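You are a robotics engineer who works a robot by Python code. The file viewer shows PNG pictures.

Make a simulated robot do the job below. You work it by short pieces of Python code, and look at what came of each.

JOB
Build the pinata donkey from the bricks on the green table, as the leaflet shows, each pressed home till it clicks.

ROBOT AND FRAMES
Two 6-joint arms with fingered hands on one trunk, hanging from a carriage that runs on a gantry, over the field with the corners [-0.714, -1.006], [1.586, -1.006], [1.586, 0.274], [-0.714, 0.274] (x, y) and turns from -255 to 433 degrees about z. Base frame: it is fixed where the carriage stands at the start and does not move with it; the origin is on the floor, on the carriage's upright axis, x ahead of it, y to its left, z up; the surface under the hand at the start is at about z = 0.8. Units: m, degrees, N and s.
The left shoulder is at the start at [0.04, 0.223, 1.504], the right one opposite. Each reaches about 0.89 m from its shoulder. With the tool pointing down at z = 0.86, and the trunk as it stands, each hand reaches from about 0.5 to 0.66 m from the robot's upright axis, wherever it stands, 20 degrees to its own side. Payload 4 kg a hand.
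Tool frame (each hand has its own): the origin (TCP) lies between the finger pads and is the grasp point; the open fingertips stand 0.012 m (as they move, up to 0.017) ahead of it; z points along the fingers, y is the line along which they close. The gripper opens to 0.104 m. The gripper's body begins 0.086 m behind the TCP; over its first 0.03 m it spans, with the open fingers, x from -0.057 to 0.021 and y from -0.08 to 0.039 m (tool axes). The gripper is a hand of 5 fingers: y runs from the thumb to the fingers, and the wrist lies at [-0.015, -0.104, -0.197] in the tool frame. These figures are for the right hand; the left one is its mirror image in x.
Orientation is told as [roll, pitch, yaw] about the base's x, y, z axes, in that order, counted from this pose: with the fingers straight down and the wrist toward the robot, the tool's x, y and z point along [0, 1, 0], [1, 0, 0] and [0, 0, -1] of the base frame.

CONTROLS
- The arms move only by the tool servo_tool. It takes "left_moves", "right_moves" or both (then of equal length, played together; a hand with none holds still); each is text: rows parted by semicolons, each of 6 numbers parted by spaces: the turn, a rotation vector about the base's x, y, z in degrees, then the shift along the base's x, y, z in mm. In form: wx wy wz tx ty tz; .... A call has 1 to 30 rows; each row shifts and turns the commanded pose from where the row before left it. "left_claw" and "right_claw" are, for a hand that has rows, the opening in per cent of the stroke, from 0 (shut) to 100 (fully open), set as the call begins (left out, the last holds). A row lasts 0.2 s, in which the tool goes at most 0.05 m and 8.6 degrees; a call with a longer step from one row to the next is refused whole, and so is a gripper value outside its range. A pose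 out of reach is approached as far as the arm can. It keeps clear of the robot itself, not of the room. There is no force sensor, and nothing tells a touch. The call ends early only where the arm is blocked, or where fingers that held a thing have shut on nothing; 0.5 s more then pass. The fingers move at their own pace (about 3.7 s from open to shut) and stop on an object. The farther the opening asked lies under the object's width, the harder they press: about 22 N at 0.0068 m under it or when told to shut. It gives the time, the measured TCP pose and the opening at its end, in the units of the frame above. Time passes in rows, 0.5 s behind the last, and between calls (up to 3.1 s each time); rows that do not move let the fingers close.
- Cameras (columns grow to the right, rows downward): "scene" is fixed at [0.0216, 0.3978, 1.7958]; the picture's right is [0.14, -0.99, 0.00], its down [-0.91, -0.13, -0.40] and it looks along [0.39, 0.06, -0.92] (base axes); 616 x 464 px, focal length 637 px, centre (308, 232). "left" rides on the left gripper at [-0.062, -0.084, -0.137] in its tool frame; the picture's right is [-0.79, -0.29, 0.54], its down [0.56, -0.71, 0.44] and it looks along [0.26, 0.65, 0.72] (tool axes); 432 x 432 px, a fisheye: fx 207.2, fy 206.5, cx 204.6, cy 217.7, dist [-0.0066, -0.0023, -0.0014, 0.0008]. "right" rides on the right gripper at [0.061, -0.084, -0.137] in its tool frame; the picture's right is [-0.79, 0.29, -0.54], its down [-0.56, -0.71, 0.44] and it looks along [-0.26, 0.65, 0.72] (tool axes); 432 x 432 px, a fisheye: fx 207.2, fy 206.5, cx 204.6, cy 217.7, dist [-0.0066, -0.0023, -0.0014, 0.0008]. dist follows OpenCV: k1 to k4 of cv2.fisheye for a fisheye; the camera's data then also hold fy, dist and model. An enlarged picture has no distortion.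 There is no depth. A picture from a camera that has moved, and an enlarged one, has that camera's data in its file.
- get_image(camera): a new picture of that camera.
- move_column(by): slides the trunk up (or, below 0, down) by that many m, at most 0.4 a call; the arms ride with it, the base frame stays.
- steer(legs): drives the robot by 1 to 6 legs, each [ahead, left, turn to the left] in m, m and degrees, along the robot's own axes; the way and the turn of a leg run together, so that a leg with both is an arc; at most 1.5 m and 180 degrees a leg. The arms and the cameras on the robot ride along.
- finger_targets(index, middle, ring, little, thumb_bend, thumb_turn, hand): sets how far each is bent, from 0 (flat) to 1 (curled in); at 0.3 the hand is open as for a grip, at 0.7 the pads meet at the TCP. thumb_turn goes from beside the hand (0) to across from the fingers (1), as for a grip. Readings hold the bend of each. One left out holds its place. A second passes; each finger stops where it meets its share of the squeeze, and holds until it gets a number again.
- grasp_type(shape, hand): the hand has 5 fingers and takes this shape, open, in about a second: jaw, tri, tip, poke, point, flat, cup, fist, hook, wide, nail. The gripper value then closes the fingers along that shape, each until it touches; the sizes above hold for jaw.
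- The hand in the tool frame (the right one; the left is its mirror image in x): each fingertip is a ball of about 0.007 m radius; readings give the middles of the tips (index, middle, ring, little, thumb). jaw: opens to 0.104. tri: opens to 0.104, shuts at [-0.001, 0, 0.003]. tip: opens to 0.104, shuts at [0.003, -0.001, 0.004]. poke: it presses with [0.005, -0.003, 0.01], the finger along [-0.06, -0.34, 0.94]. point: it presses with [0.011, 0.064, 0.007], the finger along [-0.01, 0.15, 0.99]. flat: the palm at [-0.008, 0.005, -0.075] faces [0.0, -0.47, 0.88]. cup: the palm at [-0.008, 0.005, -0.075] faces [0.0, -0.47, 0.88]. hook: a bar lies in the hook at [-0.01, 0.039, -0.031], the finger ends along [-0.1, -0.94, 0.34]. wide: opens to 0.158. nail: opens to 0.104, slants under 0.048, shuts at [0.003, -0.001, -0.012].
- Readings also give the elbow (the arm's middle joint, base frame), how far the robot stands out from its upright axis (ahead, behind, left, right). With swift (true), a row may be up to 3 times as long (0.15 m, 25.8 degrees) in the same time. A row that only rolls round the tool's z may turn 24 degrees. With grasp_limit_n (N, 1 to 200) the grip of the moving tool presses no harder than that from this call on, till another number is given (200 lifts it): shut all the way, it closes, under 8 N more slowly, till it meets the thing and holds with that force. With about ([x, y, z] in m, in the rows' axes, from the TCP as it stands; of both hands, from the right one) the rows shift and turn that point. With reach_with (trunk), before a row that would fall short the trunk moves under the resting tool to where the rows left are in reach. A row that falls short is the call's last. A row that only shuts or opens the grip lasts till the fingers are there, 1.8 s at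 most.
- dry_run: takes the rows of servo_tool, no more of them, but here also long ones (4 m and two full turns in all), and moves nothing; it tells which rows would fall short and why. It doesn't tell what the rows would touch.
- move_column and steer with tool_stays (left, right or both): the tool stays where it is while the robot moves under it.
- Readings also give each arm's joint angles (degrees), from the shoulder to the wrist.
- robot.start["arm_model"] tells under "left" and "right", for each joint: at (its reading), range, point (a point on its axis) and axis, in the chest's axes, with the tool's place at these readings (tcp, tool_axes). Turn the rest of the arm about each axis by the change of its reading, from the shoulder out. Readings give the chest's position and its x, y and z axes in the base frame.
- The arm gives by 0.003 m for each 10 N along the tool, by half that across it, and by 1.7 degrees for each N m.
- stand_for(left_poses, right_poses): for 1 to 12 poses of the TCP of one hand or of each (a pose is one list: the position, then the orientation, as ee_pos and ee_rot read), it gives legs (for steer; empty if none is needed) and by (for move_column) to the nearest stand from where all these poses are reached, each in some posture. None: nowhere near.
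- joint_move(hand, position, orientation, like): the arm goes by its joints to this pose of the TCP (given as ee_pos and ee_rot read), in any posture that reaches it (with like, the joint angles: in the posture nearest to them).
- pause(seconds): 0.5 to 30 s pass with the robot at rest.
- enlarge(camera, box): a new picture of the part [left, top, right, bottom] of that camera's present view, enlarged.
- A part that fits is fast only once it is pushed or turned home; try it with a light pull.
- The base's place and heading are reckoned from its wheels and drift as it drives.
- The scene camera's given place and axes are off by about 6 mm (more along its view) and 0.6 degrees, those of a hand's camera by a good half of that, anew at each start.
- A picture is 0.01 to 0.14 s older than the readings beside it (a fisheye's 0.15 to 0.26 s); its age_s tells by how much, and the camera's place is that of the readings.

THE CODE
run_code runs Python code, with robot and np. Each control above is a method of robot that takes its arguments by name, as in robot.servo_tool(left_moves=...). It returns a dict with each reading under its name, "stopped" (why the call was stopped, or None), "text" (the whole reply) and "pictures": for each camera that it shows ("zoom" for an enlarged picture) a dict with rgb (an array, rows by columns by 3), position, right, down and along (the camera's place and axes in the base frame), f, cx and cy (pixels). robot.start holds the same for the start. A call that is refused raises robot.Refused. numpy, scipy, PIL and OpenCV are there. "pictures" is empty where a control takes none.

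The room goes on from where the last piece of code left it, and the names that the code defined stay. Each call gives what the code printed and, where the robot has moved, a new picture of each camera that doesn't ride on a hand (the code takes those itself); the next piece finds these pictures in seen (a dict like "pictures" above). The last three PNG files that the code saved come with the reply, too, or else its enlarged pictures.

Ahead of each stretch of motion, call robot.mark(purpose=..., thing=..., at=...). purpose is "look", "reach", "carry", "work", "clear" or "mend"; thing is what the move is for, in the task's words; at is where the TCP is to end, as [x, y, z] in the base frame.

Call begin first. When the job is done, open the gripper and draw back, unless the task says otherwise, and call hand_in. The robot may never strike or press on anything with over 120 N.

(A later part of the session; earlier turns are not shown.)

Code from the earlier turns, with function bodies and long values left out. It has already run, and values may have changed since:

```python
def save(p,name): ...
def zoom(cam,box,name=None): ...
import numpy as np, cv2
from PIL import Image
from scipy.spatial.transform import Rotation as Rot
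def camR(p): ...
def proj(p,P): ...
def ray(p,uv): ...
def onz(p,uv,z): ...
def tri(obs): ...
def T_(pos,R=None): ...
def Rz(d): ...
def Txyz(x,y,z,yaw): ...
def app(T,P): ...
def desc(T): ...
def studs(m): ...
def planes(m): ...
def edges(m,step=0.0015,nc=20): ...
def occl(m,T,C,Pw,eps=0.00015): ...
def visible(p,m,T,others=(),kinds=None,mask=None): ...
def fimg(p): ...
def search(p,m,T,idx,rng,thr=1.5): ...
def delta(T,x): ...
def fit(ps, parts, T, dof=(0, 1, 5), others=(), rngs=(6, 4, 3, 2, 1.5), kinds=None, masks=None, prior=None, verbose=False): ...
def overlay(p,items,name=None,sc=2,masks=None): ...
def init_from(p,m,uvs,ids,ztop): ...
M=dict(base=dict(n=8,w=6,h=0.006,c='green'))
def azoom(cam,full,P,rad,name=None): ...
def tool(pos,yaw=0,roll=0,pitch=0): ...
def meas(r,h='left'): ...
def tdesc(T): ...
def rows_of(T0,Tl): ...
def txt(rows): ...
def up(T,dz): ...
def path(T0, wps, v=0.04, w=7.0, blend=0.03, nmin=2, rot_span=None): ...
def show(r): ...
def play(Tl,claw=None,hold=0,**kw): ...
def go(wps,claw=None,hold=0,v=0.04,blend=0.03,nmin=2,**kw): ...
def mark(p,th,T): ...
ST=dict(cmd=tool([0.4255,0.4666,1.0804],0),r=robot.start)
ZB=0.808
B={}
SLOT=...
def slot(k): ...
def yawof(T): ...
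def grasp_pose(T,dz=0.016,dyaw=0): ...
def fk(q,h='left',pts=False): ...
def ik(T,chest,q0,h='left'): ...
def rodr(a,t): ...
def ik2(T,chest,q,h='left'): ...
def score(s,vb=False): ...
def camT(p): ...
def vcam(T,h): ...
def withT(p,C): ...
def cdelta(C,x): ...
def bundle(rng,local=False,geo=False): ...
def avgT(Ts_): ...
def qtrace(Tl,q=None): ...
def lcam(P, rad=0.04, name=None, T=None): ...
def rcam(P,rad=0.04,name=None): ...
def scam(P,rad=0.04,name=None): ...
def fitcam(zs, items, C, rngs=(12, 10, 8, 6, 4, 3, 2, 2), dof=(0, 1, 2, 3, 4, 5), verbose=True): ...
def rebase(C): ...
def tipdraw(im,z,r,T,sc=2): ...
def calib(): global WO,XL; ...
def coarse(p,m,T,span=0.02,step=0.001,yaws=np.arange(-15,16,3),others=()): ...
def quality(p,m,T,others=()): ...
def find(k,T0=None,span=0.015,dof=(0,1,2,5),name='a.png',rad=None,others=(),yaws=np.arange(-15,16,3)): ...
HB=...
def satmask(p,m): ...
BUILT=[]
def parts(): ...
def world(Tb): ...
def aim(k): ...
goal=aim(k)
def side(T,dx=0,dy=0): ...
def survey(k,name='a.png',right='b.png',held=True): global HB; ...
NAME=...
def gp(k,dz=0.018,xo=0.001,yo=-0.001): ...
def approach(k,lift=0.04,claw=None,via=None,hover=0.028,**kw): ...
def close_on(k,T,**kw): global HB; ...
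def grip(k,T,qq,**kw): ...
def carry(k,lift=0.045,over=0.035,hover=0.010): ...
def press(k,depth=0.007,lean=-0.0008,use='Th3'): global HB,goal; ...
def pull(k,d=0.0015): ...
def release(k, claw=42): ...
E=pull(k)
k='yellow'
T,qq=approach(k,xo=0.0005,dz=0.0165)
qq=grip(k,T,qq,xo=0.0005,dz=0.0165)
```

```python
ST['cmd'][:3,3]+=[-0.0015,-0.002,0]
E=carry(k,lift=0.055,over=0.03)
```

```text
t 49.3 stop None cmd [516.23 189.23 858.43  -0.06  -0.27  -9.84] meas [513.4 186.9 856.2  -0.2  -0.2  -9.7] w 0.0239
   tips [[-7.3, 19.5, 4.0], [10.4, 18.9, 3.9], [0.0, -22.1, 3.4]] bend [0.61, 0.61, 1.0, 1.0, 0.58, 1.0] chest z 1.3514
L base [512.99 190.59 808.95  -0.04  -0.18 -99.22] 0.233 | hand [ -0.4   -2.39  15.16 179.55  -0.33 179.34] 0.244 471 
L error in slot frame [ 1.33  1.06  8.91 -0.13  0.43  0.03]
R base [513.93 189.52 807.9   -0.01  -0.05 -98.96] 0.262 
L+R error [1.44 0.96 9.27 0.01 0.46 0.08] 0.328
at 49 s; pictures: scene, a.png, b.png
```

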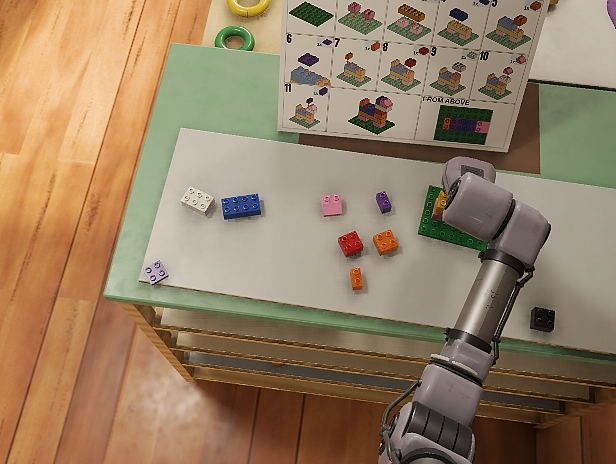

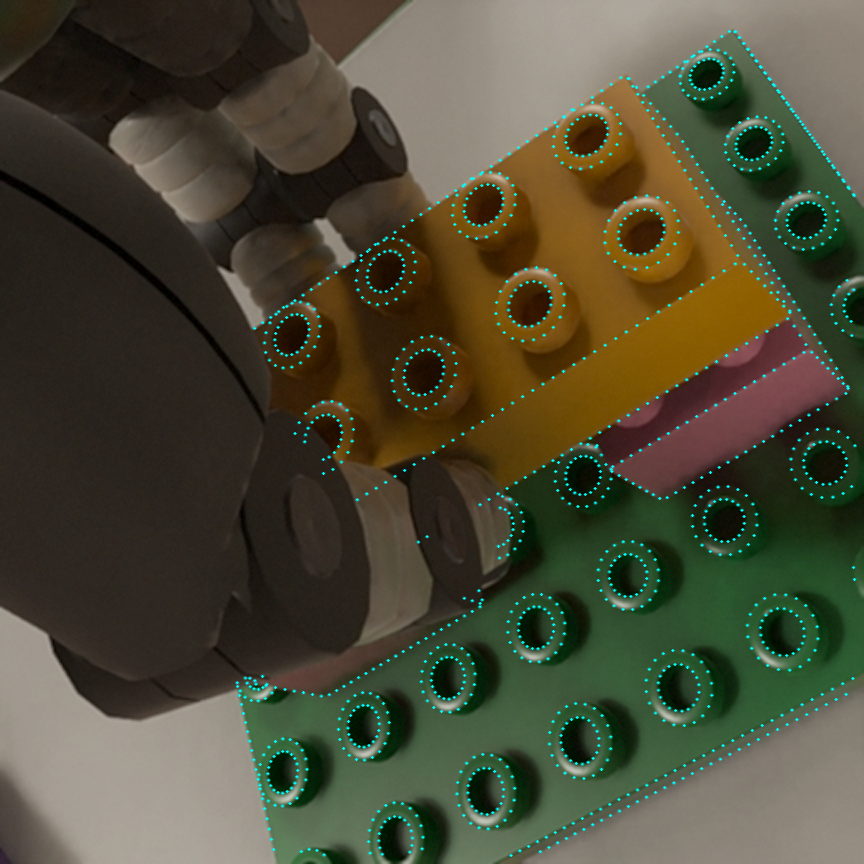

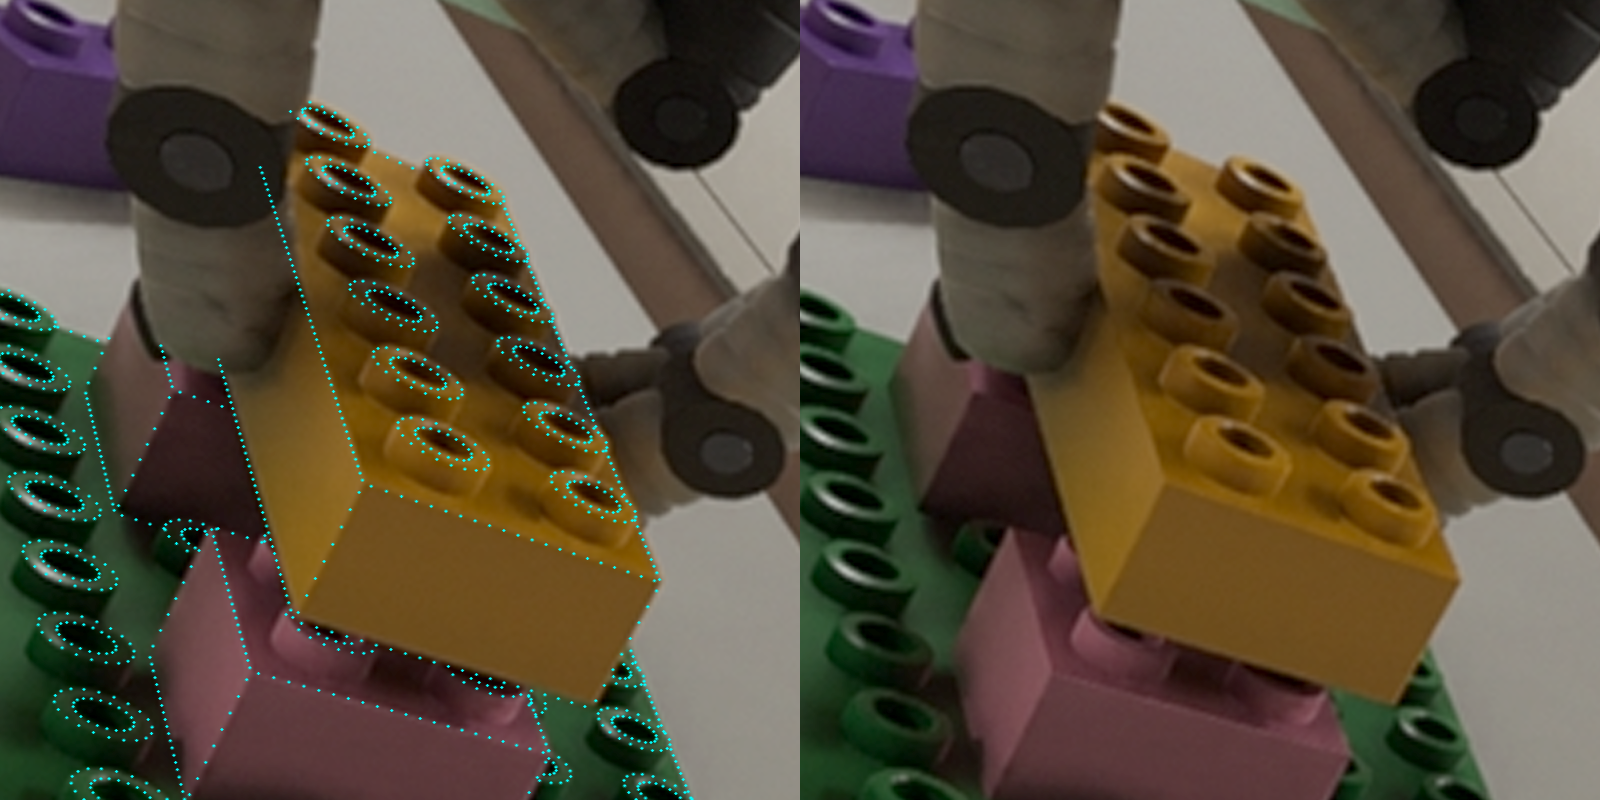

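```python
def press(k,depth=0.007,lean=-0.0008,use='Th3',ly=0.0006):
    global HB,goal
    HB=np.linalg.inv(ST['cmd'])@ST[use]; goal=aim(k)
    mark('work','press home: '+NAME[k],goal)
    ds=[0.0075,0.0055,0.0035]+list(np.arange(0.001,-depth+0.0005,-0.0025))+[-depth]
    f=lambda d:max(0,-d+0.001)/(depth+0.001)
    play([side(up(goal,d),lean*f(d),ly*f(d)) for d in ds])
    return survey(k)
E=press(k,0.0075,-0.0002)
```

```text
t 51.3 stop None cmd [516.15 190.99 841.66  -0.53  -0.26  -9.92] meas [518.8 188.6 850.9  -0.8  -0.6 -10. ] w 0.0255
   tips [[-6.9, 15.9, 3.4], [9.7, 15.6, 2.3], [0.2, -24.2, 2.6]] bend [0.64, 0.64, 1.0, 1.0, 0.57, 1.0] chest z 1.3515
L base [510.6  189.72 799.61  -0.58  -0.06 -98.84] 0.248 | hand [ -0.37  -4.95  12.76 179.1   -0.46 179.23] 0.253 473 
L error in slot frame [-1.68  0.09  3.87 -0.06 -0.01 -0.31]
R base [513.44 189.28 807.94  -0.02  -0.06 -98.97] 0.278 
L+R error [-1.6  -0.01  4.1  -0.03 -0.04 -0.3 ] 0.302
at 51 s; pictures: scene, a.png, b.png
```

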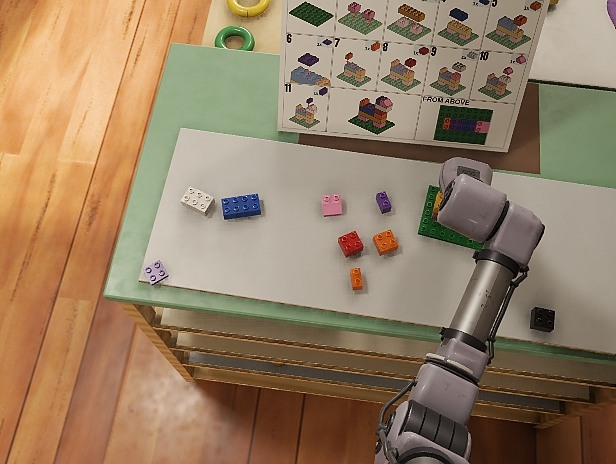

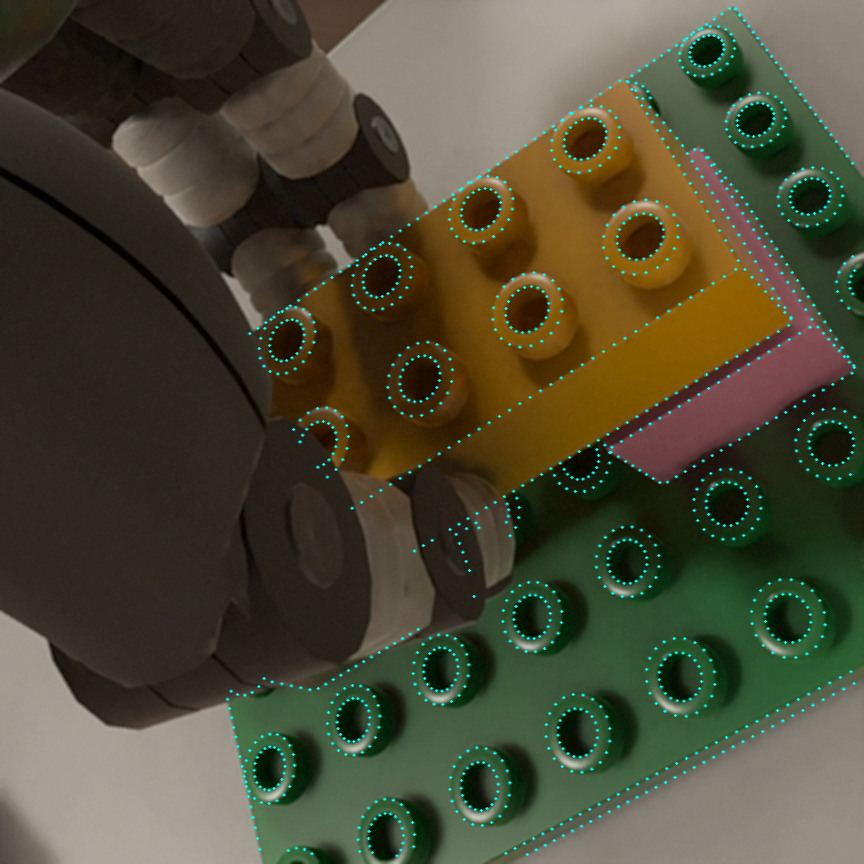

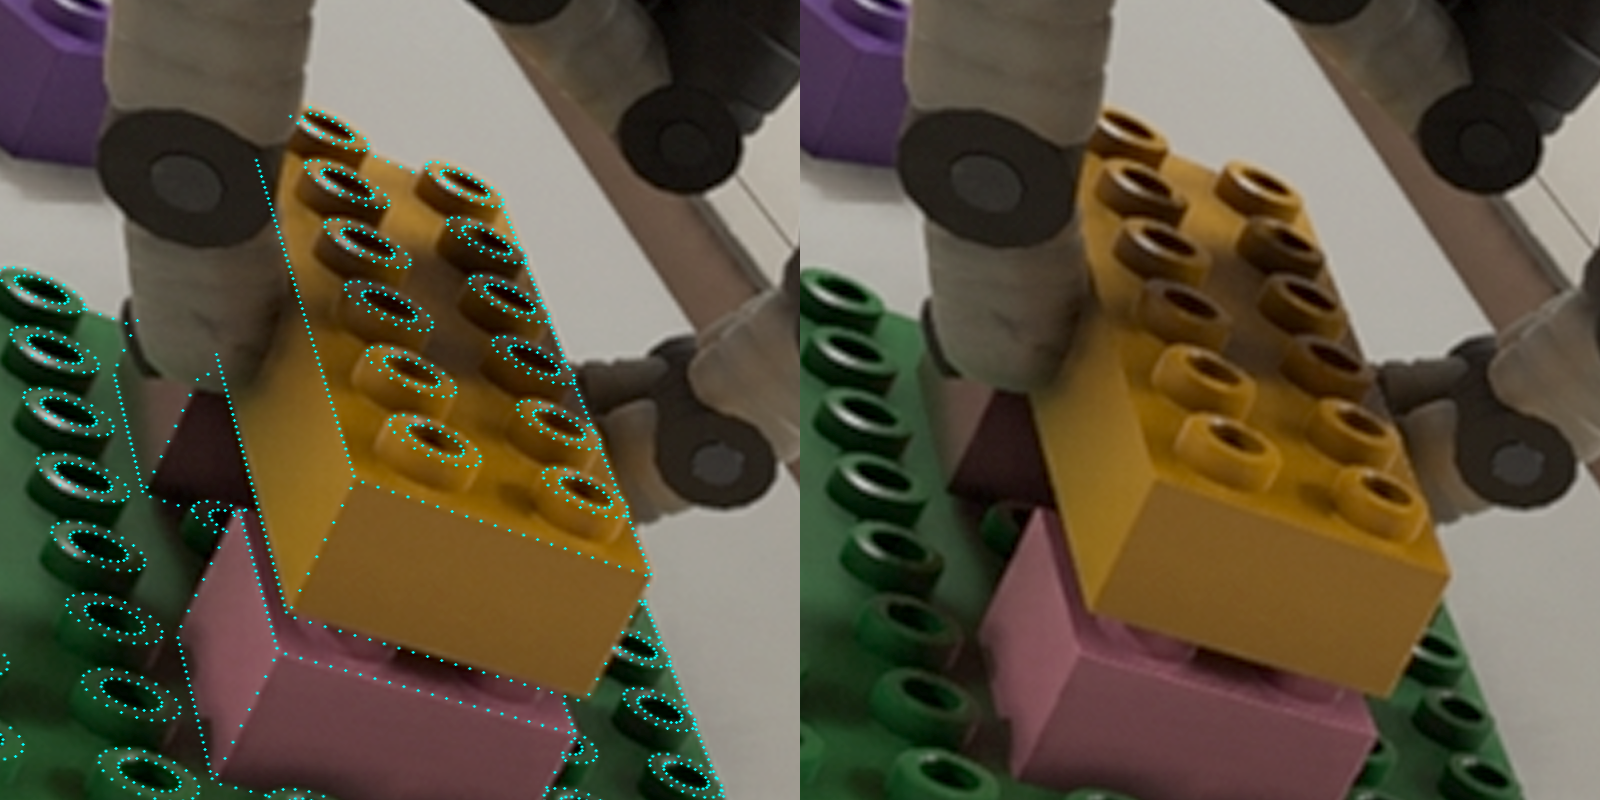

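```python
mark('mend',NAME[k],goal)
goal=side(goal,0.0013,-0.0003)
play([side(up(goal,-0.002),-0.0013),side(up(goal,0.0035),-0.001),up(goal,0.0035),up(goal,0.002)])
E=survey(k)
```

```text
t 52.5 stop None cmd [515.02 189.65 851.16  -0.53  -0.26  -9.92] meas [514.3 188.  851.6  -0.6  -0.4 -10.2] w 0.0249
   tips [[-6.5, 17.1, 3.1], [9.7, 17.2, 3.5], [0.9, -23.6, 2.4]] bend [0.63, 0.63, 1.0, 1.0, 0.57, 1.0] chest z 1.3514
L base [511.27 189.35 807.87  -0.37  -0.19 -99.17] 0.245 | hand [ -0.13  -4.37  13.97 179.36  -0.51 179.44] 0.228 470 
L error in slot frame [-0.59 -0.84  3.9  -0.01  0.17 -0.18]
R base [516.74 196.63 803.14   0.04   0.6  -99.05] 0.383 
L+R error [-0.37 -1.26  4.62  0.05  0.06 -0.2 ] 0.489
at 53 s; pictures: scene, a.png, b.png
```

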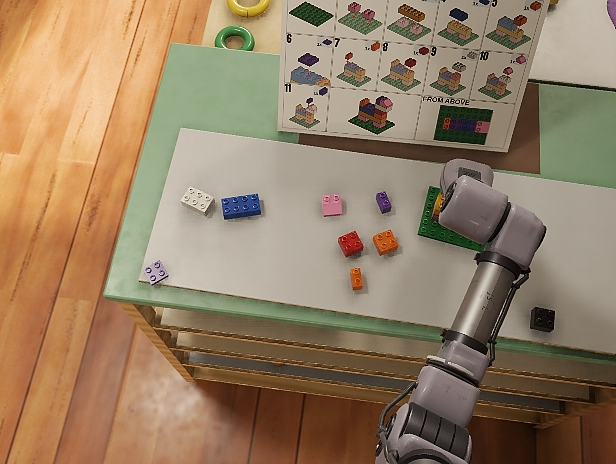

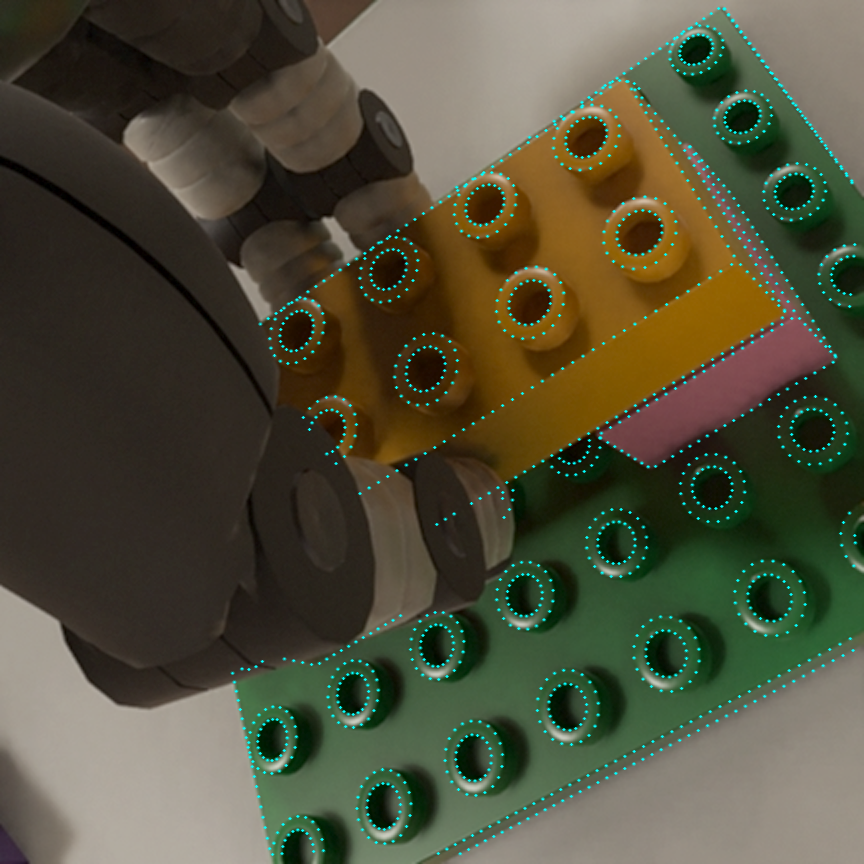

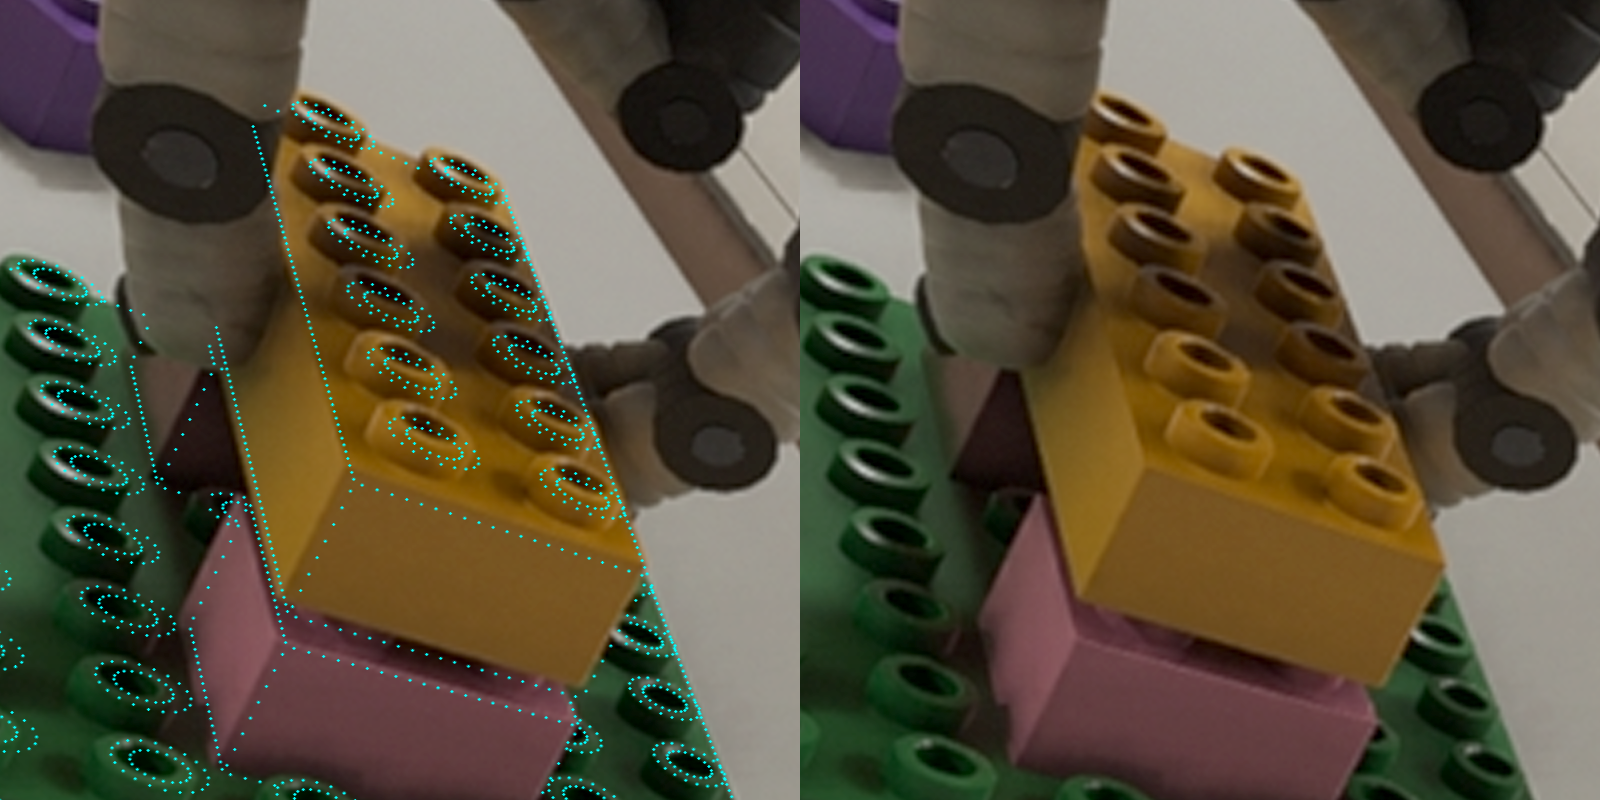

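```python
def survey(k,name='a.png',right='b.png',held=True):
    global HB
    m=M[k]; dz=ST['cmd'][2,3]-(ST['r']['left_ee_pos'][2]+0.0005)
    Th=ST['cmd']@HB if held else up(B['base'],dz)@slot(k)
    # right camera first: where the loose plate is now
    Th2=up(Th,-dz); z3=rcam((Th2[:3,3]+B['base'][:3,3])/2+[0,0,0.008],0.06+0.003*SLOT[k][1])
    Tb2,_=coarse(z3,M['base'],B['base'],span=0.004,step=0.0005,yaws=(-1,-0.5,0,0.5,1),others=[(m,Th2)]+world(B['base'])[1:])
    Tb2,ib2=fit(z3,parts(),Tb2,dof=(0,1,5),rngs=(4,3,2),others=[(m,Th2)],masks=satmask)
    B['base']=Tb2.copy()
    Tb2,ib2=fit(z3,parts(),Tb2,dof=range(6),rngs=(3,2,1.5),others=[(m,Th2)],masks=satmask)
    z1=lcam(Th[:3,3]+[0,0,0.006],0.030+0.004*m['n'])
    z2=lcam(B['base'][:3,3]+[0,0,0.005+0.007*SLOT[k][1]],0.075)
    Tb,_=coarse(z2,M['base'],up(B['base'],dz),span=0.006,step=0.0005,yaws=(-0.5,0,0.5),others=[(m,Th)]+world(up(B['base'],dz))[1:])
    Tb,i_=fit([z2],parts(),Tb,dof=(0,1,2),rngs=(6,4,3),others=[(m,Th)],masks=satmask)
    Tb,ib=fit([z1,z2],parts(),Tb,dof=range(6),rngs=(4,3,2,1.5),others=[(m,Th)],masks=satmask)
    if not held: Th=Tb@slot(k)
    oth=world(Tb)[1:]
    Th,_=fit(z1,m,Th,dof=(0,1,2),rngs=(12,8,6,4) if held else (4,3),masks=satmask,others=oth)
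    Th,ih=fit(z1,m,Th,dof=range(6),rngs=(8,6,4,3,2,1.5),masks=satmask,others=oth)
    E1=np.linalg.inv(Tb@slot(k))@Th
    z3=withT(z3,Tb@np.linalg.inv(Tb2)@camT(z3))
    Th3,ih3=fit([z1,z3],m,Th,dof=range(6),rngs=(3,2,1.5),masks=satmask,others=oth)
    if held: HB=np.linalg.inv(ST['cmd'])@Th3
    E=np.linalg.inv(Tb@slot(k))@Th3
    print('L base',desc(Tb),ib['med'],'R base',desc(Tb2),ib2['med'],'\nhand',desc(HB),'\nerr L',desc(E1),ih['med'],ih['n'],'\nerr L+R',desc(E),ih3['med'])
    overlay(z1,world(Tb)+[(m,Th3)],name,masks=satmask)
    c=proj(z3,Th[:3,3]+[0,0,0.003])[0].astype(int).clip(100,332)
    a=overlay(z3,world(Tb)+[(m,Th3)],sc=4,masks=satmask)[4*c[1]-400:4*c[1]+400,4*c[0]-400:4*c[0]+400]
    b=overlay(z3,[],sc=4)[4*c[1]-400:4*c[1]+400,4*c[0]-400:4*c[0]+400]
    Image.fromarray(cv2.resize(np.hstack([a,b]),None,fx=0.75,fy=0.75,interpolation=cv2.INTER_AREA)).save(right)
    ST.update(Tb=Tb,Th=Th,z1=z1,z2=z2,E=E,z3=z3,Tb2=Tb2,Th3=Th3)
    return E
goal=aim(k); print(tdesc(goal))
mark('mend',NAME[k],goal)
play([up(ST['cmd'],0.002),up(goal,0.006)])
E=survey(k)
```

```text
[515.74 188.98 847.25  -0.7   -0.28  -9.74]
t 53.2 stop None cmd [515.74 188.98 853.25  -0.7   -0.28  -9.74] meas [514.8 188.  852.8  -0.6  -0.3  -9.7] w 0.0247
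   tips [[-6.5, 17.1, 3.1], [9.7, 17.2, 3.5], [0.9, -23.6, 2.4]] bend [0.63, 0.63, 1.0, 1.0, 0.57, 1.0] chest z 1.3514
L base [512.2  188.57 809.31  -0.29  -0.34 -98.99] 0.233 R base [512.06 189.04 807.93  -0.01  -0.08 -99.31] 0.27 
hand [ -0.19  -4.48  13.84 179.21  -0.92 179.46] 
err L [-0.61 -0.95  4.32 -0.22  0.66 -0.18] 0.219 479 
err L+R [-0.47 -1.14  4.69 -0.23  0.57 -0.2 ] 0.298
at 53 s; pictures: scene, a.png, b.png
```

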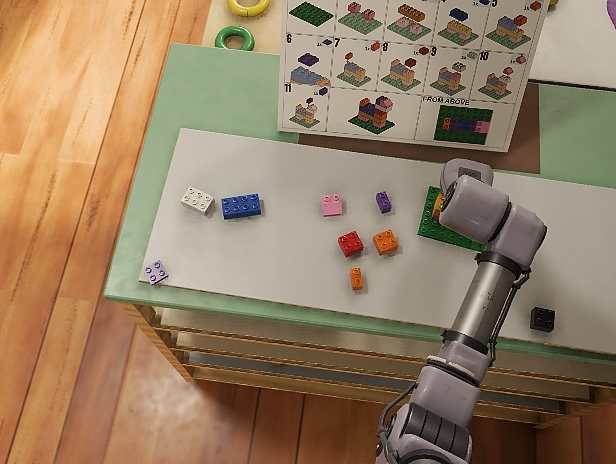

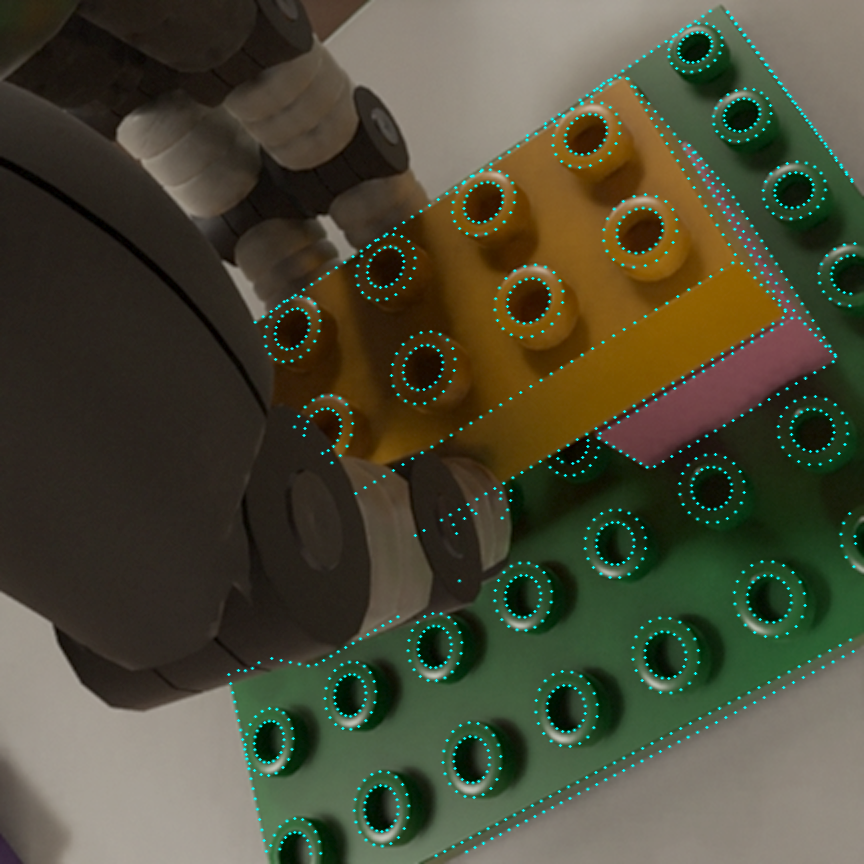

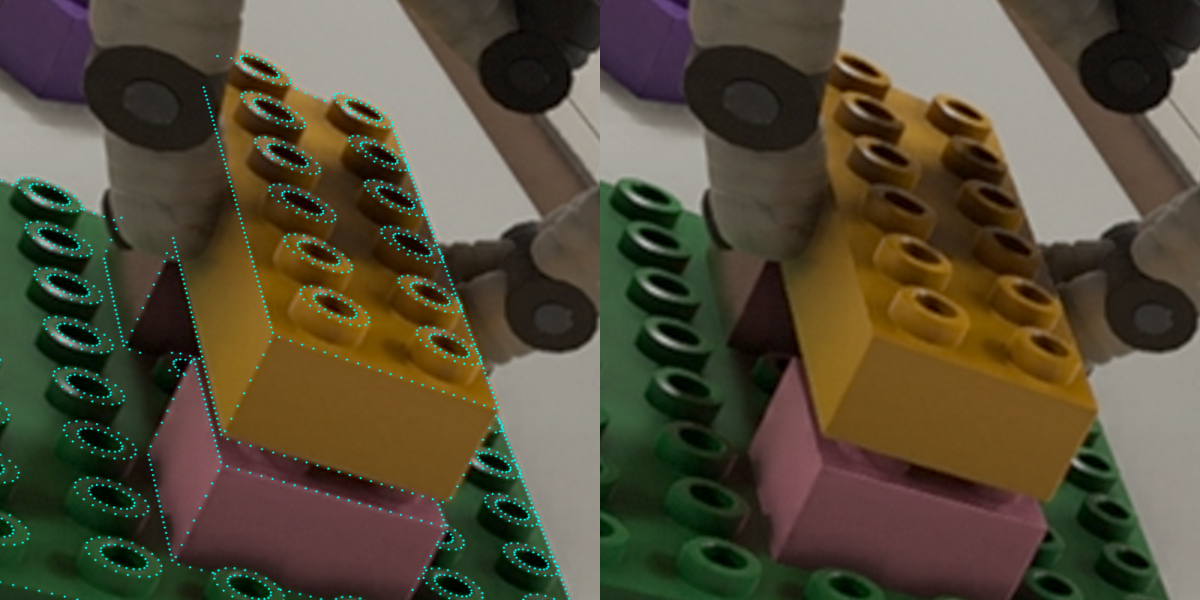

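```python
goal=aim(k); print(tdesc(goal))
play([up(ST['cmd'],0.002),up(ST['cmd'],0.0025),up(goal,0.007),up(goal,0.0063)])
E=survey(k)
```

```text
[516.73 188.47 848.58  -1.26  -0.51  -9.53]
t 54.4 stop None cmd [516.73 188.47 854.88  -1.26  -0.51  -9.53] meas [516.4 188.4 853.9  -1.2  -0.4  -9.7] w 0.0247
   tips [[-6.5, 17.1, 3.1], [9.7, 17.2, 3.5], [0.9, -23.6, 2.4]] bend [0.63, 0.63, 1.0, 1.0, 0.57, 1.0] chest z 1.3514
L base [512.11 189.06 808.38  -0.24  -0.42 -99.29] 0.221 R base [511.97 189.51 807.81  -0.02  -0.03 -99.3 ] 0.271 
hand [ -0.24  -4.51  13.82 179.16  -0.88 179.48] 
err L [ 0.2   0.37  6.75 -0.22  0.51  0.48] 0.245 471 
err L+R [ 0.6   0.14  7.25 -0.11  0.03  0.28] 0.327
at 54 s; pictures: scene, a.png, b.png
```

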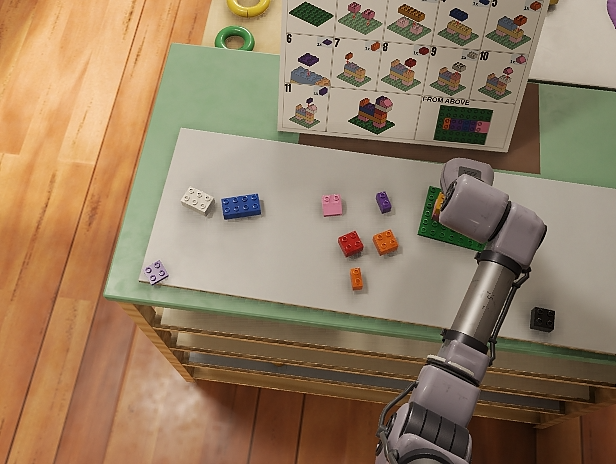

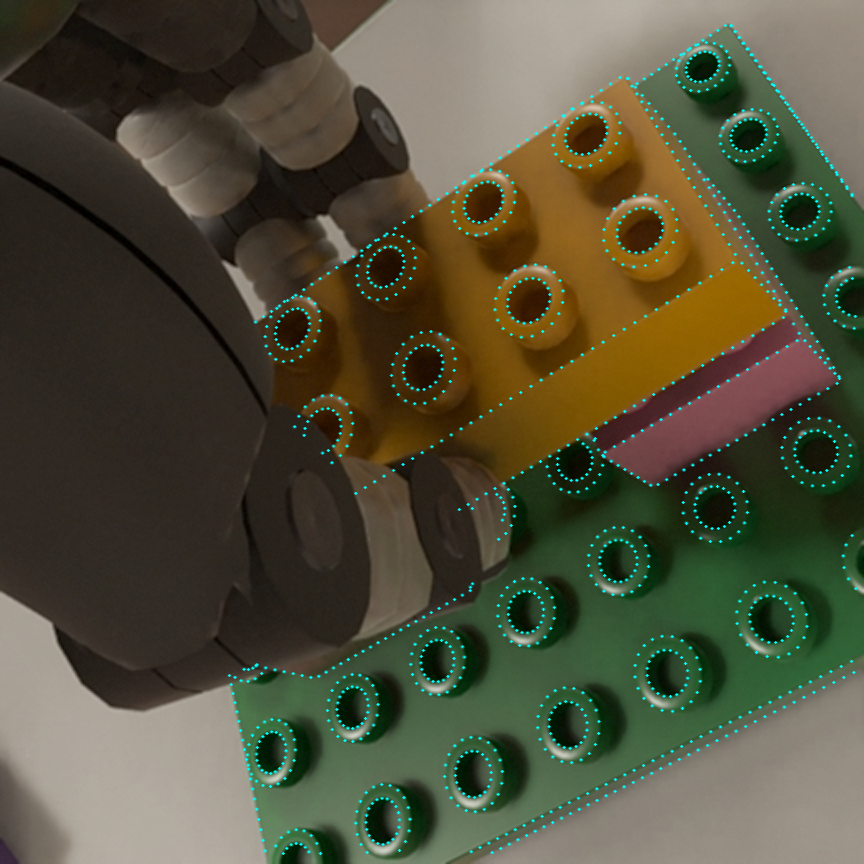

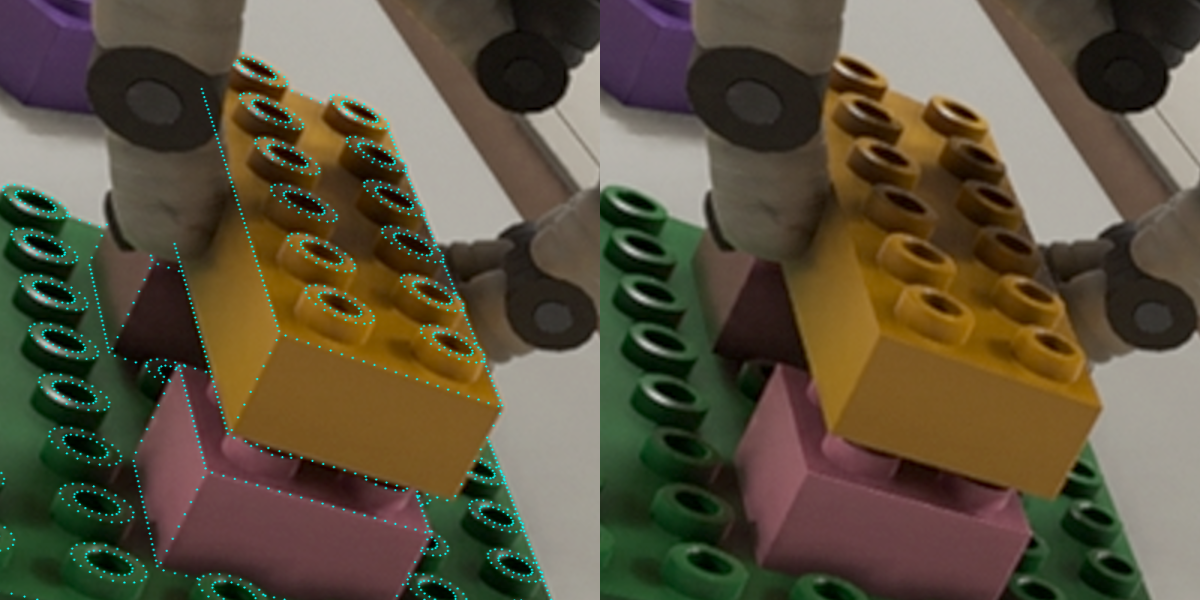

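```python
def blendT(A_,B_,f):
    return T_(A_[:3,3]+f*(B_[:3,3]-A_[:3,3]),Rot.from_rotvec(f*Rot.from_matrix(B_[:3,:3]@A_[:3,:3].T).as_rotvec()).as_matrix()@A_[:3,:3])
def touch(k,gain=0.7,to=0.0012):
    global goal
    full=aim(k); h=ST['cmd'][2,3]-full[2,3]; goal=blendT(up(ST['cmd'],-h),full,gain)
    goal[:3,:3]=blendT(ST['cmd'],full,0.9)[:3,:3]
    mark('work','press home: '+NAME[k],goal)
    ds=[d for d in(0.0075,0.0058) if d<h-0.0005]+[0.0042,0.0027,to]
    play([up(goal,d) for d in ds]); return survey(k)
def entered(E): return np.hypot(E[0,3],E[1,3])<0.0005 and E[2,3]<0.00385
def push(k,depth=0.0075,lx=0,ly=0.0006):
    d0=ST['cmd'][2,3]-goal[2,3]; n=max(1,int(np.ceil((d0+depth)/0.0025))); end=side(up(goal,-depth),lx,ly)
    mark('work','press home: '+NAME[k],goal)
    play([blendT(ST['cmd'],end,(i+1)/n) for i in range(n)]); return survey(k)
E=touch(k,0.6)
if entered(E): E=push(k,0.0075)
```

```text
t 55.4 stop None cmd [516.67 188.8  848.83  -1.29  -0.61  -9.78] meas [516.1 186.9 850.7  -1.2  -0.3  -9.6] w 0.0253
   tips [[-6.5, 17.1, 3.1], [9.7, 17.2, 3.5], [0.9, -23.6, 2.4]] bend [0.63, 0.64, 1.0, 1.0, 0.57, 1.0] chest z 1.3515
L base [512.   188.99 806.33  -0.11  -0.44 -99.41] 0.244 R base [512.48 188.94 807.96  -0.    -0.06 -99.17] 0.261 
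hand [ -0.21  -4.68  13.6  178.88  -0.81 179.64] 
err L [-0.16  0.27  3.02 -0.48  0.3   0.09] 0.223 477 
err L+R [ 0.14  0.04  3.46 -0.41 -0.04 -0.02] 0.318
t 56.5 stop None cmd [517.26 188.71 840.13  -1.29  -0.61  -9.78] meas [516.9 186.4 847.9  -1.2  -0.5  -9.6] w 0.0258
   tips [[-7.9, 16.0, 3.1], [9.6, 16.1, 2.1], [1.0, -26.0, 3.0]] bend [0.65, 0.65, 1.0, 1.0, 0.57, 1.0] chest z 1.3515
L base [511.39 189.06 799.6   -0.34  -0.42 -99.43] 0.249 R base [512.14 189.41 807.88  -0.01  -0.05 -99.15] 0.264 
hand [ -0.34  -5.72  12.18 179.17  -0.73 179.67] 
err L [-0.14  0.25  2.52  0.01  0.28  0.14] 0.215 467 
err L+R [ 0.17  0.09  2.9   0.11 -0.14 -0.03] 0.346
at 57 s; pictures: scene, a.png, b.png
```

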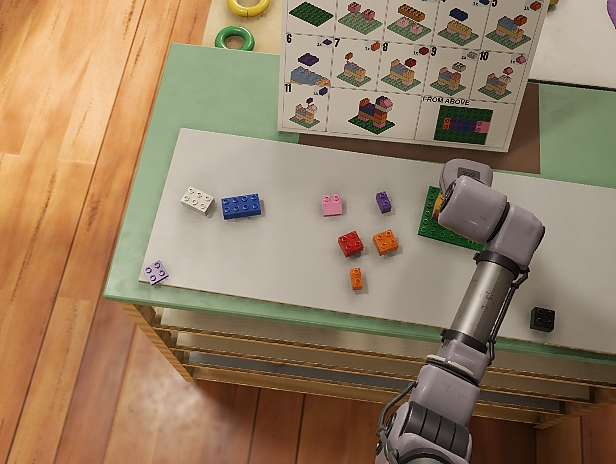

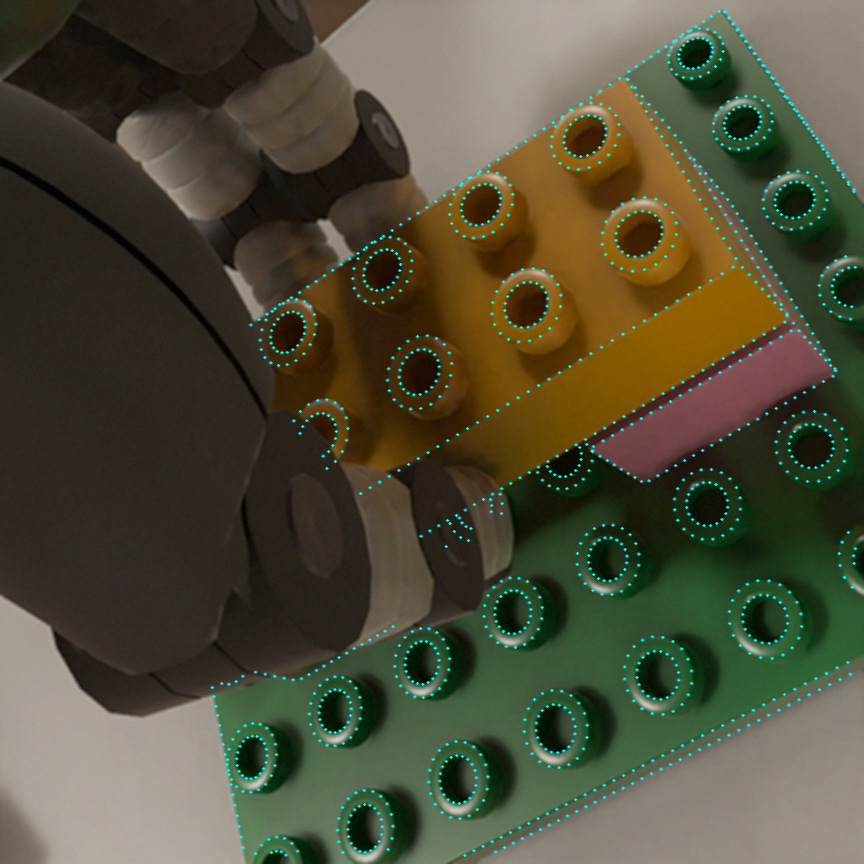

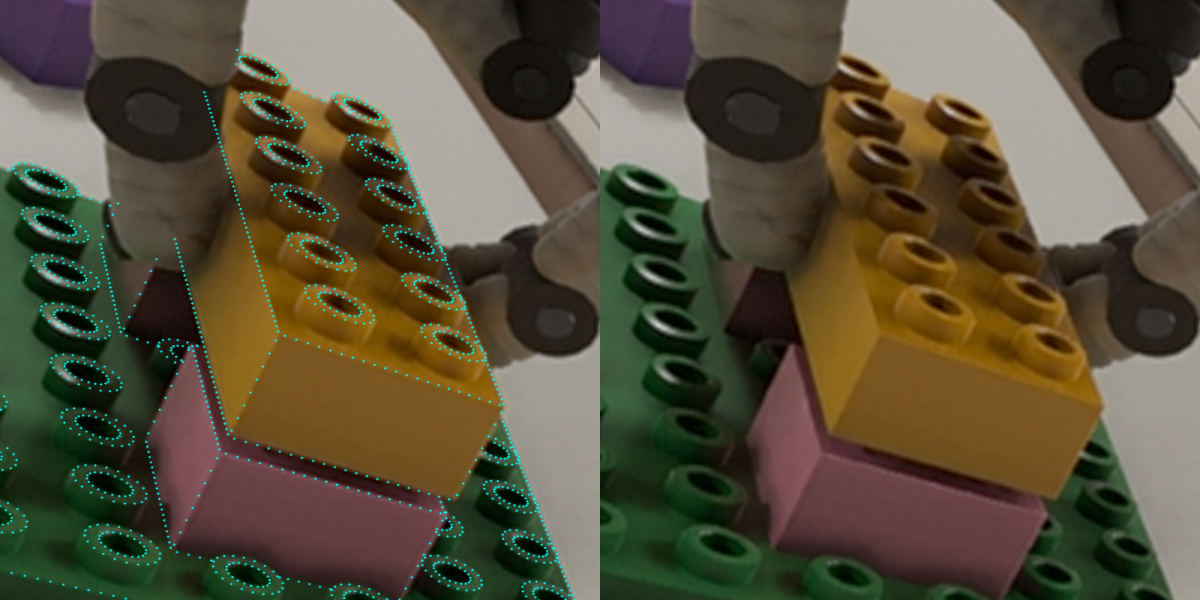

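```python
E=push(k,0.0125,0,0.0012)
```

```text
t 57.6 stop None cmd [517.86 188.61 835.13  -1.29  -0.61  -9.78] meas [518.1 187.7 844.8  -1.2  -0.7  -9.5] w 0.0262
   tips [[-6.9, 13.5, 3.2], [9.9, 13.4, 0.6], [1.0, -26.3, 2.7]] bend [0.66, 0.67, 1.0, 1.0, 0.57, 1.0] chest z 1.3515
L base [510.68 188.96 798.72  -0.27  -0.37 -99.4 ] 0.258 R base [511.97 188.85 807.9   -0.03  -0.08 -99.16] 0.269 
hand [ -0.61  -7.     9.63 179.03   0.7  179.56] 
err L [-0.1   0.22  1.03 -0.22 -1.34  0.15] 0.207 462 
err L+R [ 0.12  0.11  1.32 -0.1  -1.63  0.04] 0.32
at 58 s; pictures: scene, a.png, b.png
```

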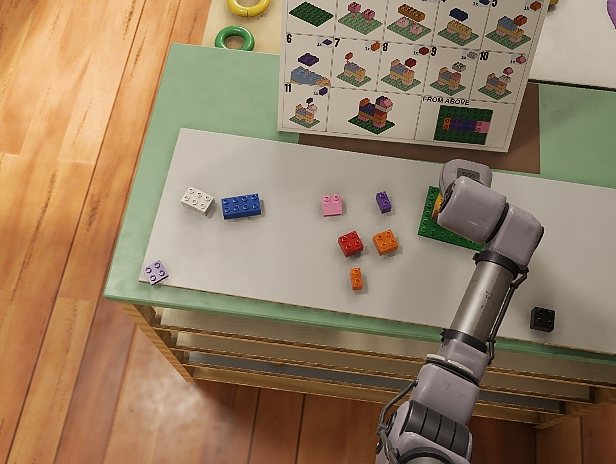

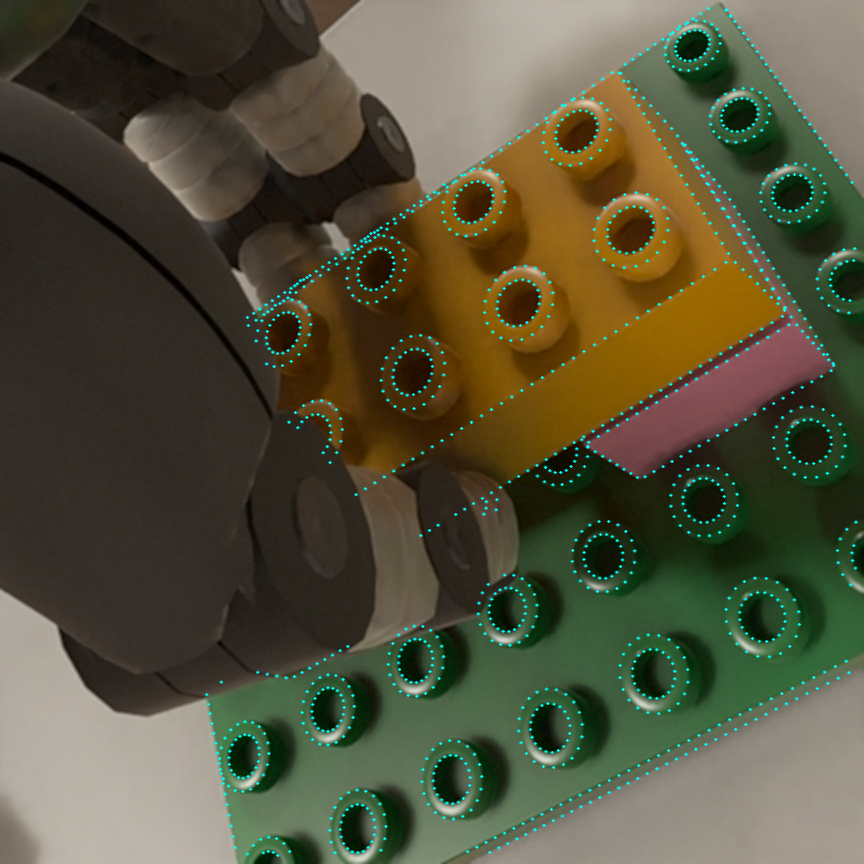

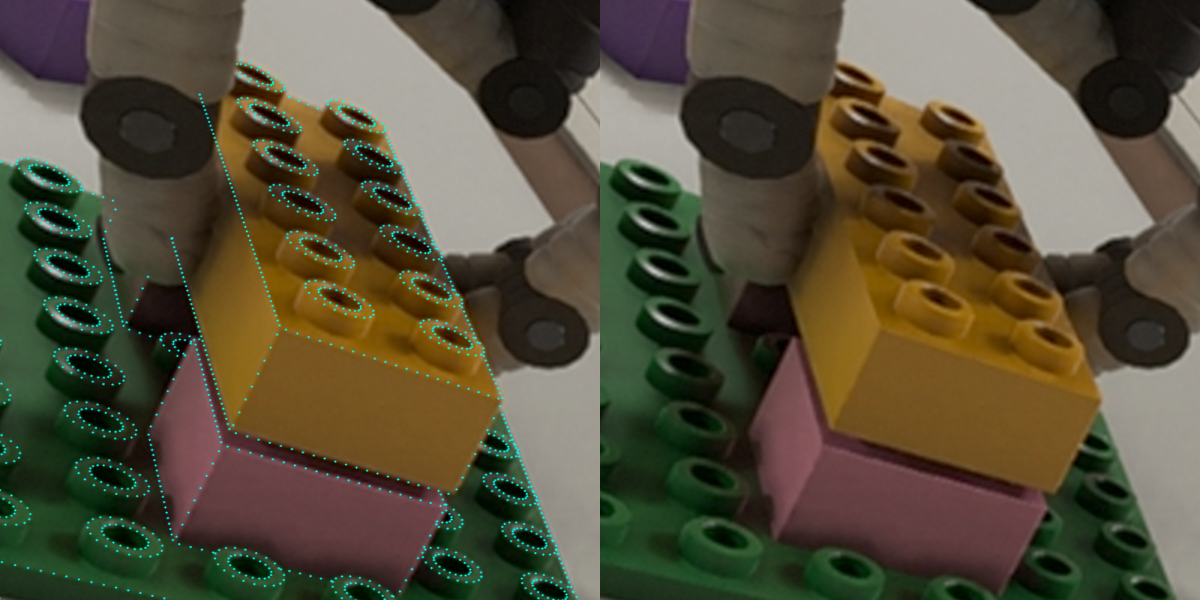

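```python
def regrip_press(k,dx,depth=0.008,dz=0.0165):
    global HB,goal
    neutral=up(ST['cmd'],B['base'][2,3]-ST['Tb'][2,3]+0.0008); neutral=side(neutral,0,-0.0012)
    Tk=B['base']@slot(k)
    goal=grasp_pose(Tk@T_([dx,0,0]),dz)@T_([-0.001,0.0022,0])
    mark('work','press home: '+NAME[k],goal)
    play([neutral],claw=40,hold=2)
    go(up(goal,ST['E'][2,3]+dx*ST['E'][2,0]),v=0.012)
    E=ST['E']; HB=np.linalg.inv(ST['cmd'])@Tk@E
    E=survey(k)
    return E
E=regrip_press(k,0.031)
```

```text
t 59.3 stop None cmd [516.67 188.8  845.21  -1.29  -0.61  -9.78] meas [515.6 186.  843.4  -1.1  -0.4  -9.6] w 0.0427
   tips [[-7.5, 27.0, 3.2], [10.1, 28.2, 3.9], [-0.1, -28.9, 2.7]] bend [0.55, 0.54, 0.95, 0.96, 0.53, 1.0] chest z 1.3514
t 60.8 stop None cmd [509.02 156.82 852.1    0.     0.    -9.15] meas [509.1 156.  852.5  -0.2  -0.2  -9.1] w 0.0428
   tips [[-7.5, 27.0, 3.2], [10.1, 28.2, 3.9], [-0.1, -28.9, 2.7]] bend [0.55, 0.54, 0.95, 0.96, 0.53, 1.0] chest z 1.3514
L base [508.39 188.1  808.07  -0.35  -0.02 -99.33] 0.252 R base [510.1  189.13 807.86  -0.03  -0.06 -99.23] 0.266 
hand [  30.57   -5.4    17.24  179.55    1.76 -179.73] 
err L [-0.07  0.23  1.05 -0.02 -1.52 -0.  ] 0.221 347 
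err L+R [ 0.21  0.03  1.4  -0.1  -1.74 -0.09] 0.3
at 61 s; pictures: scene, a.png, b.png
```

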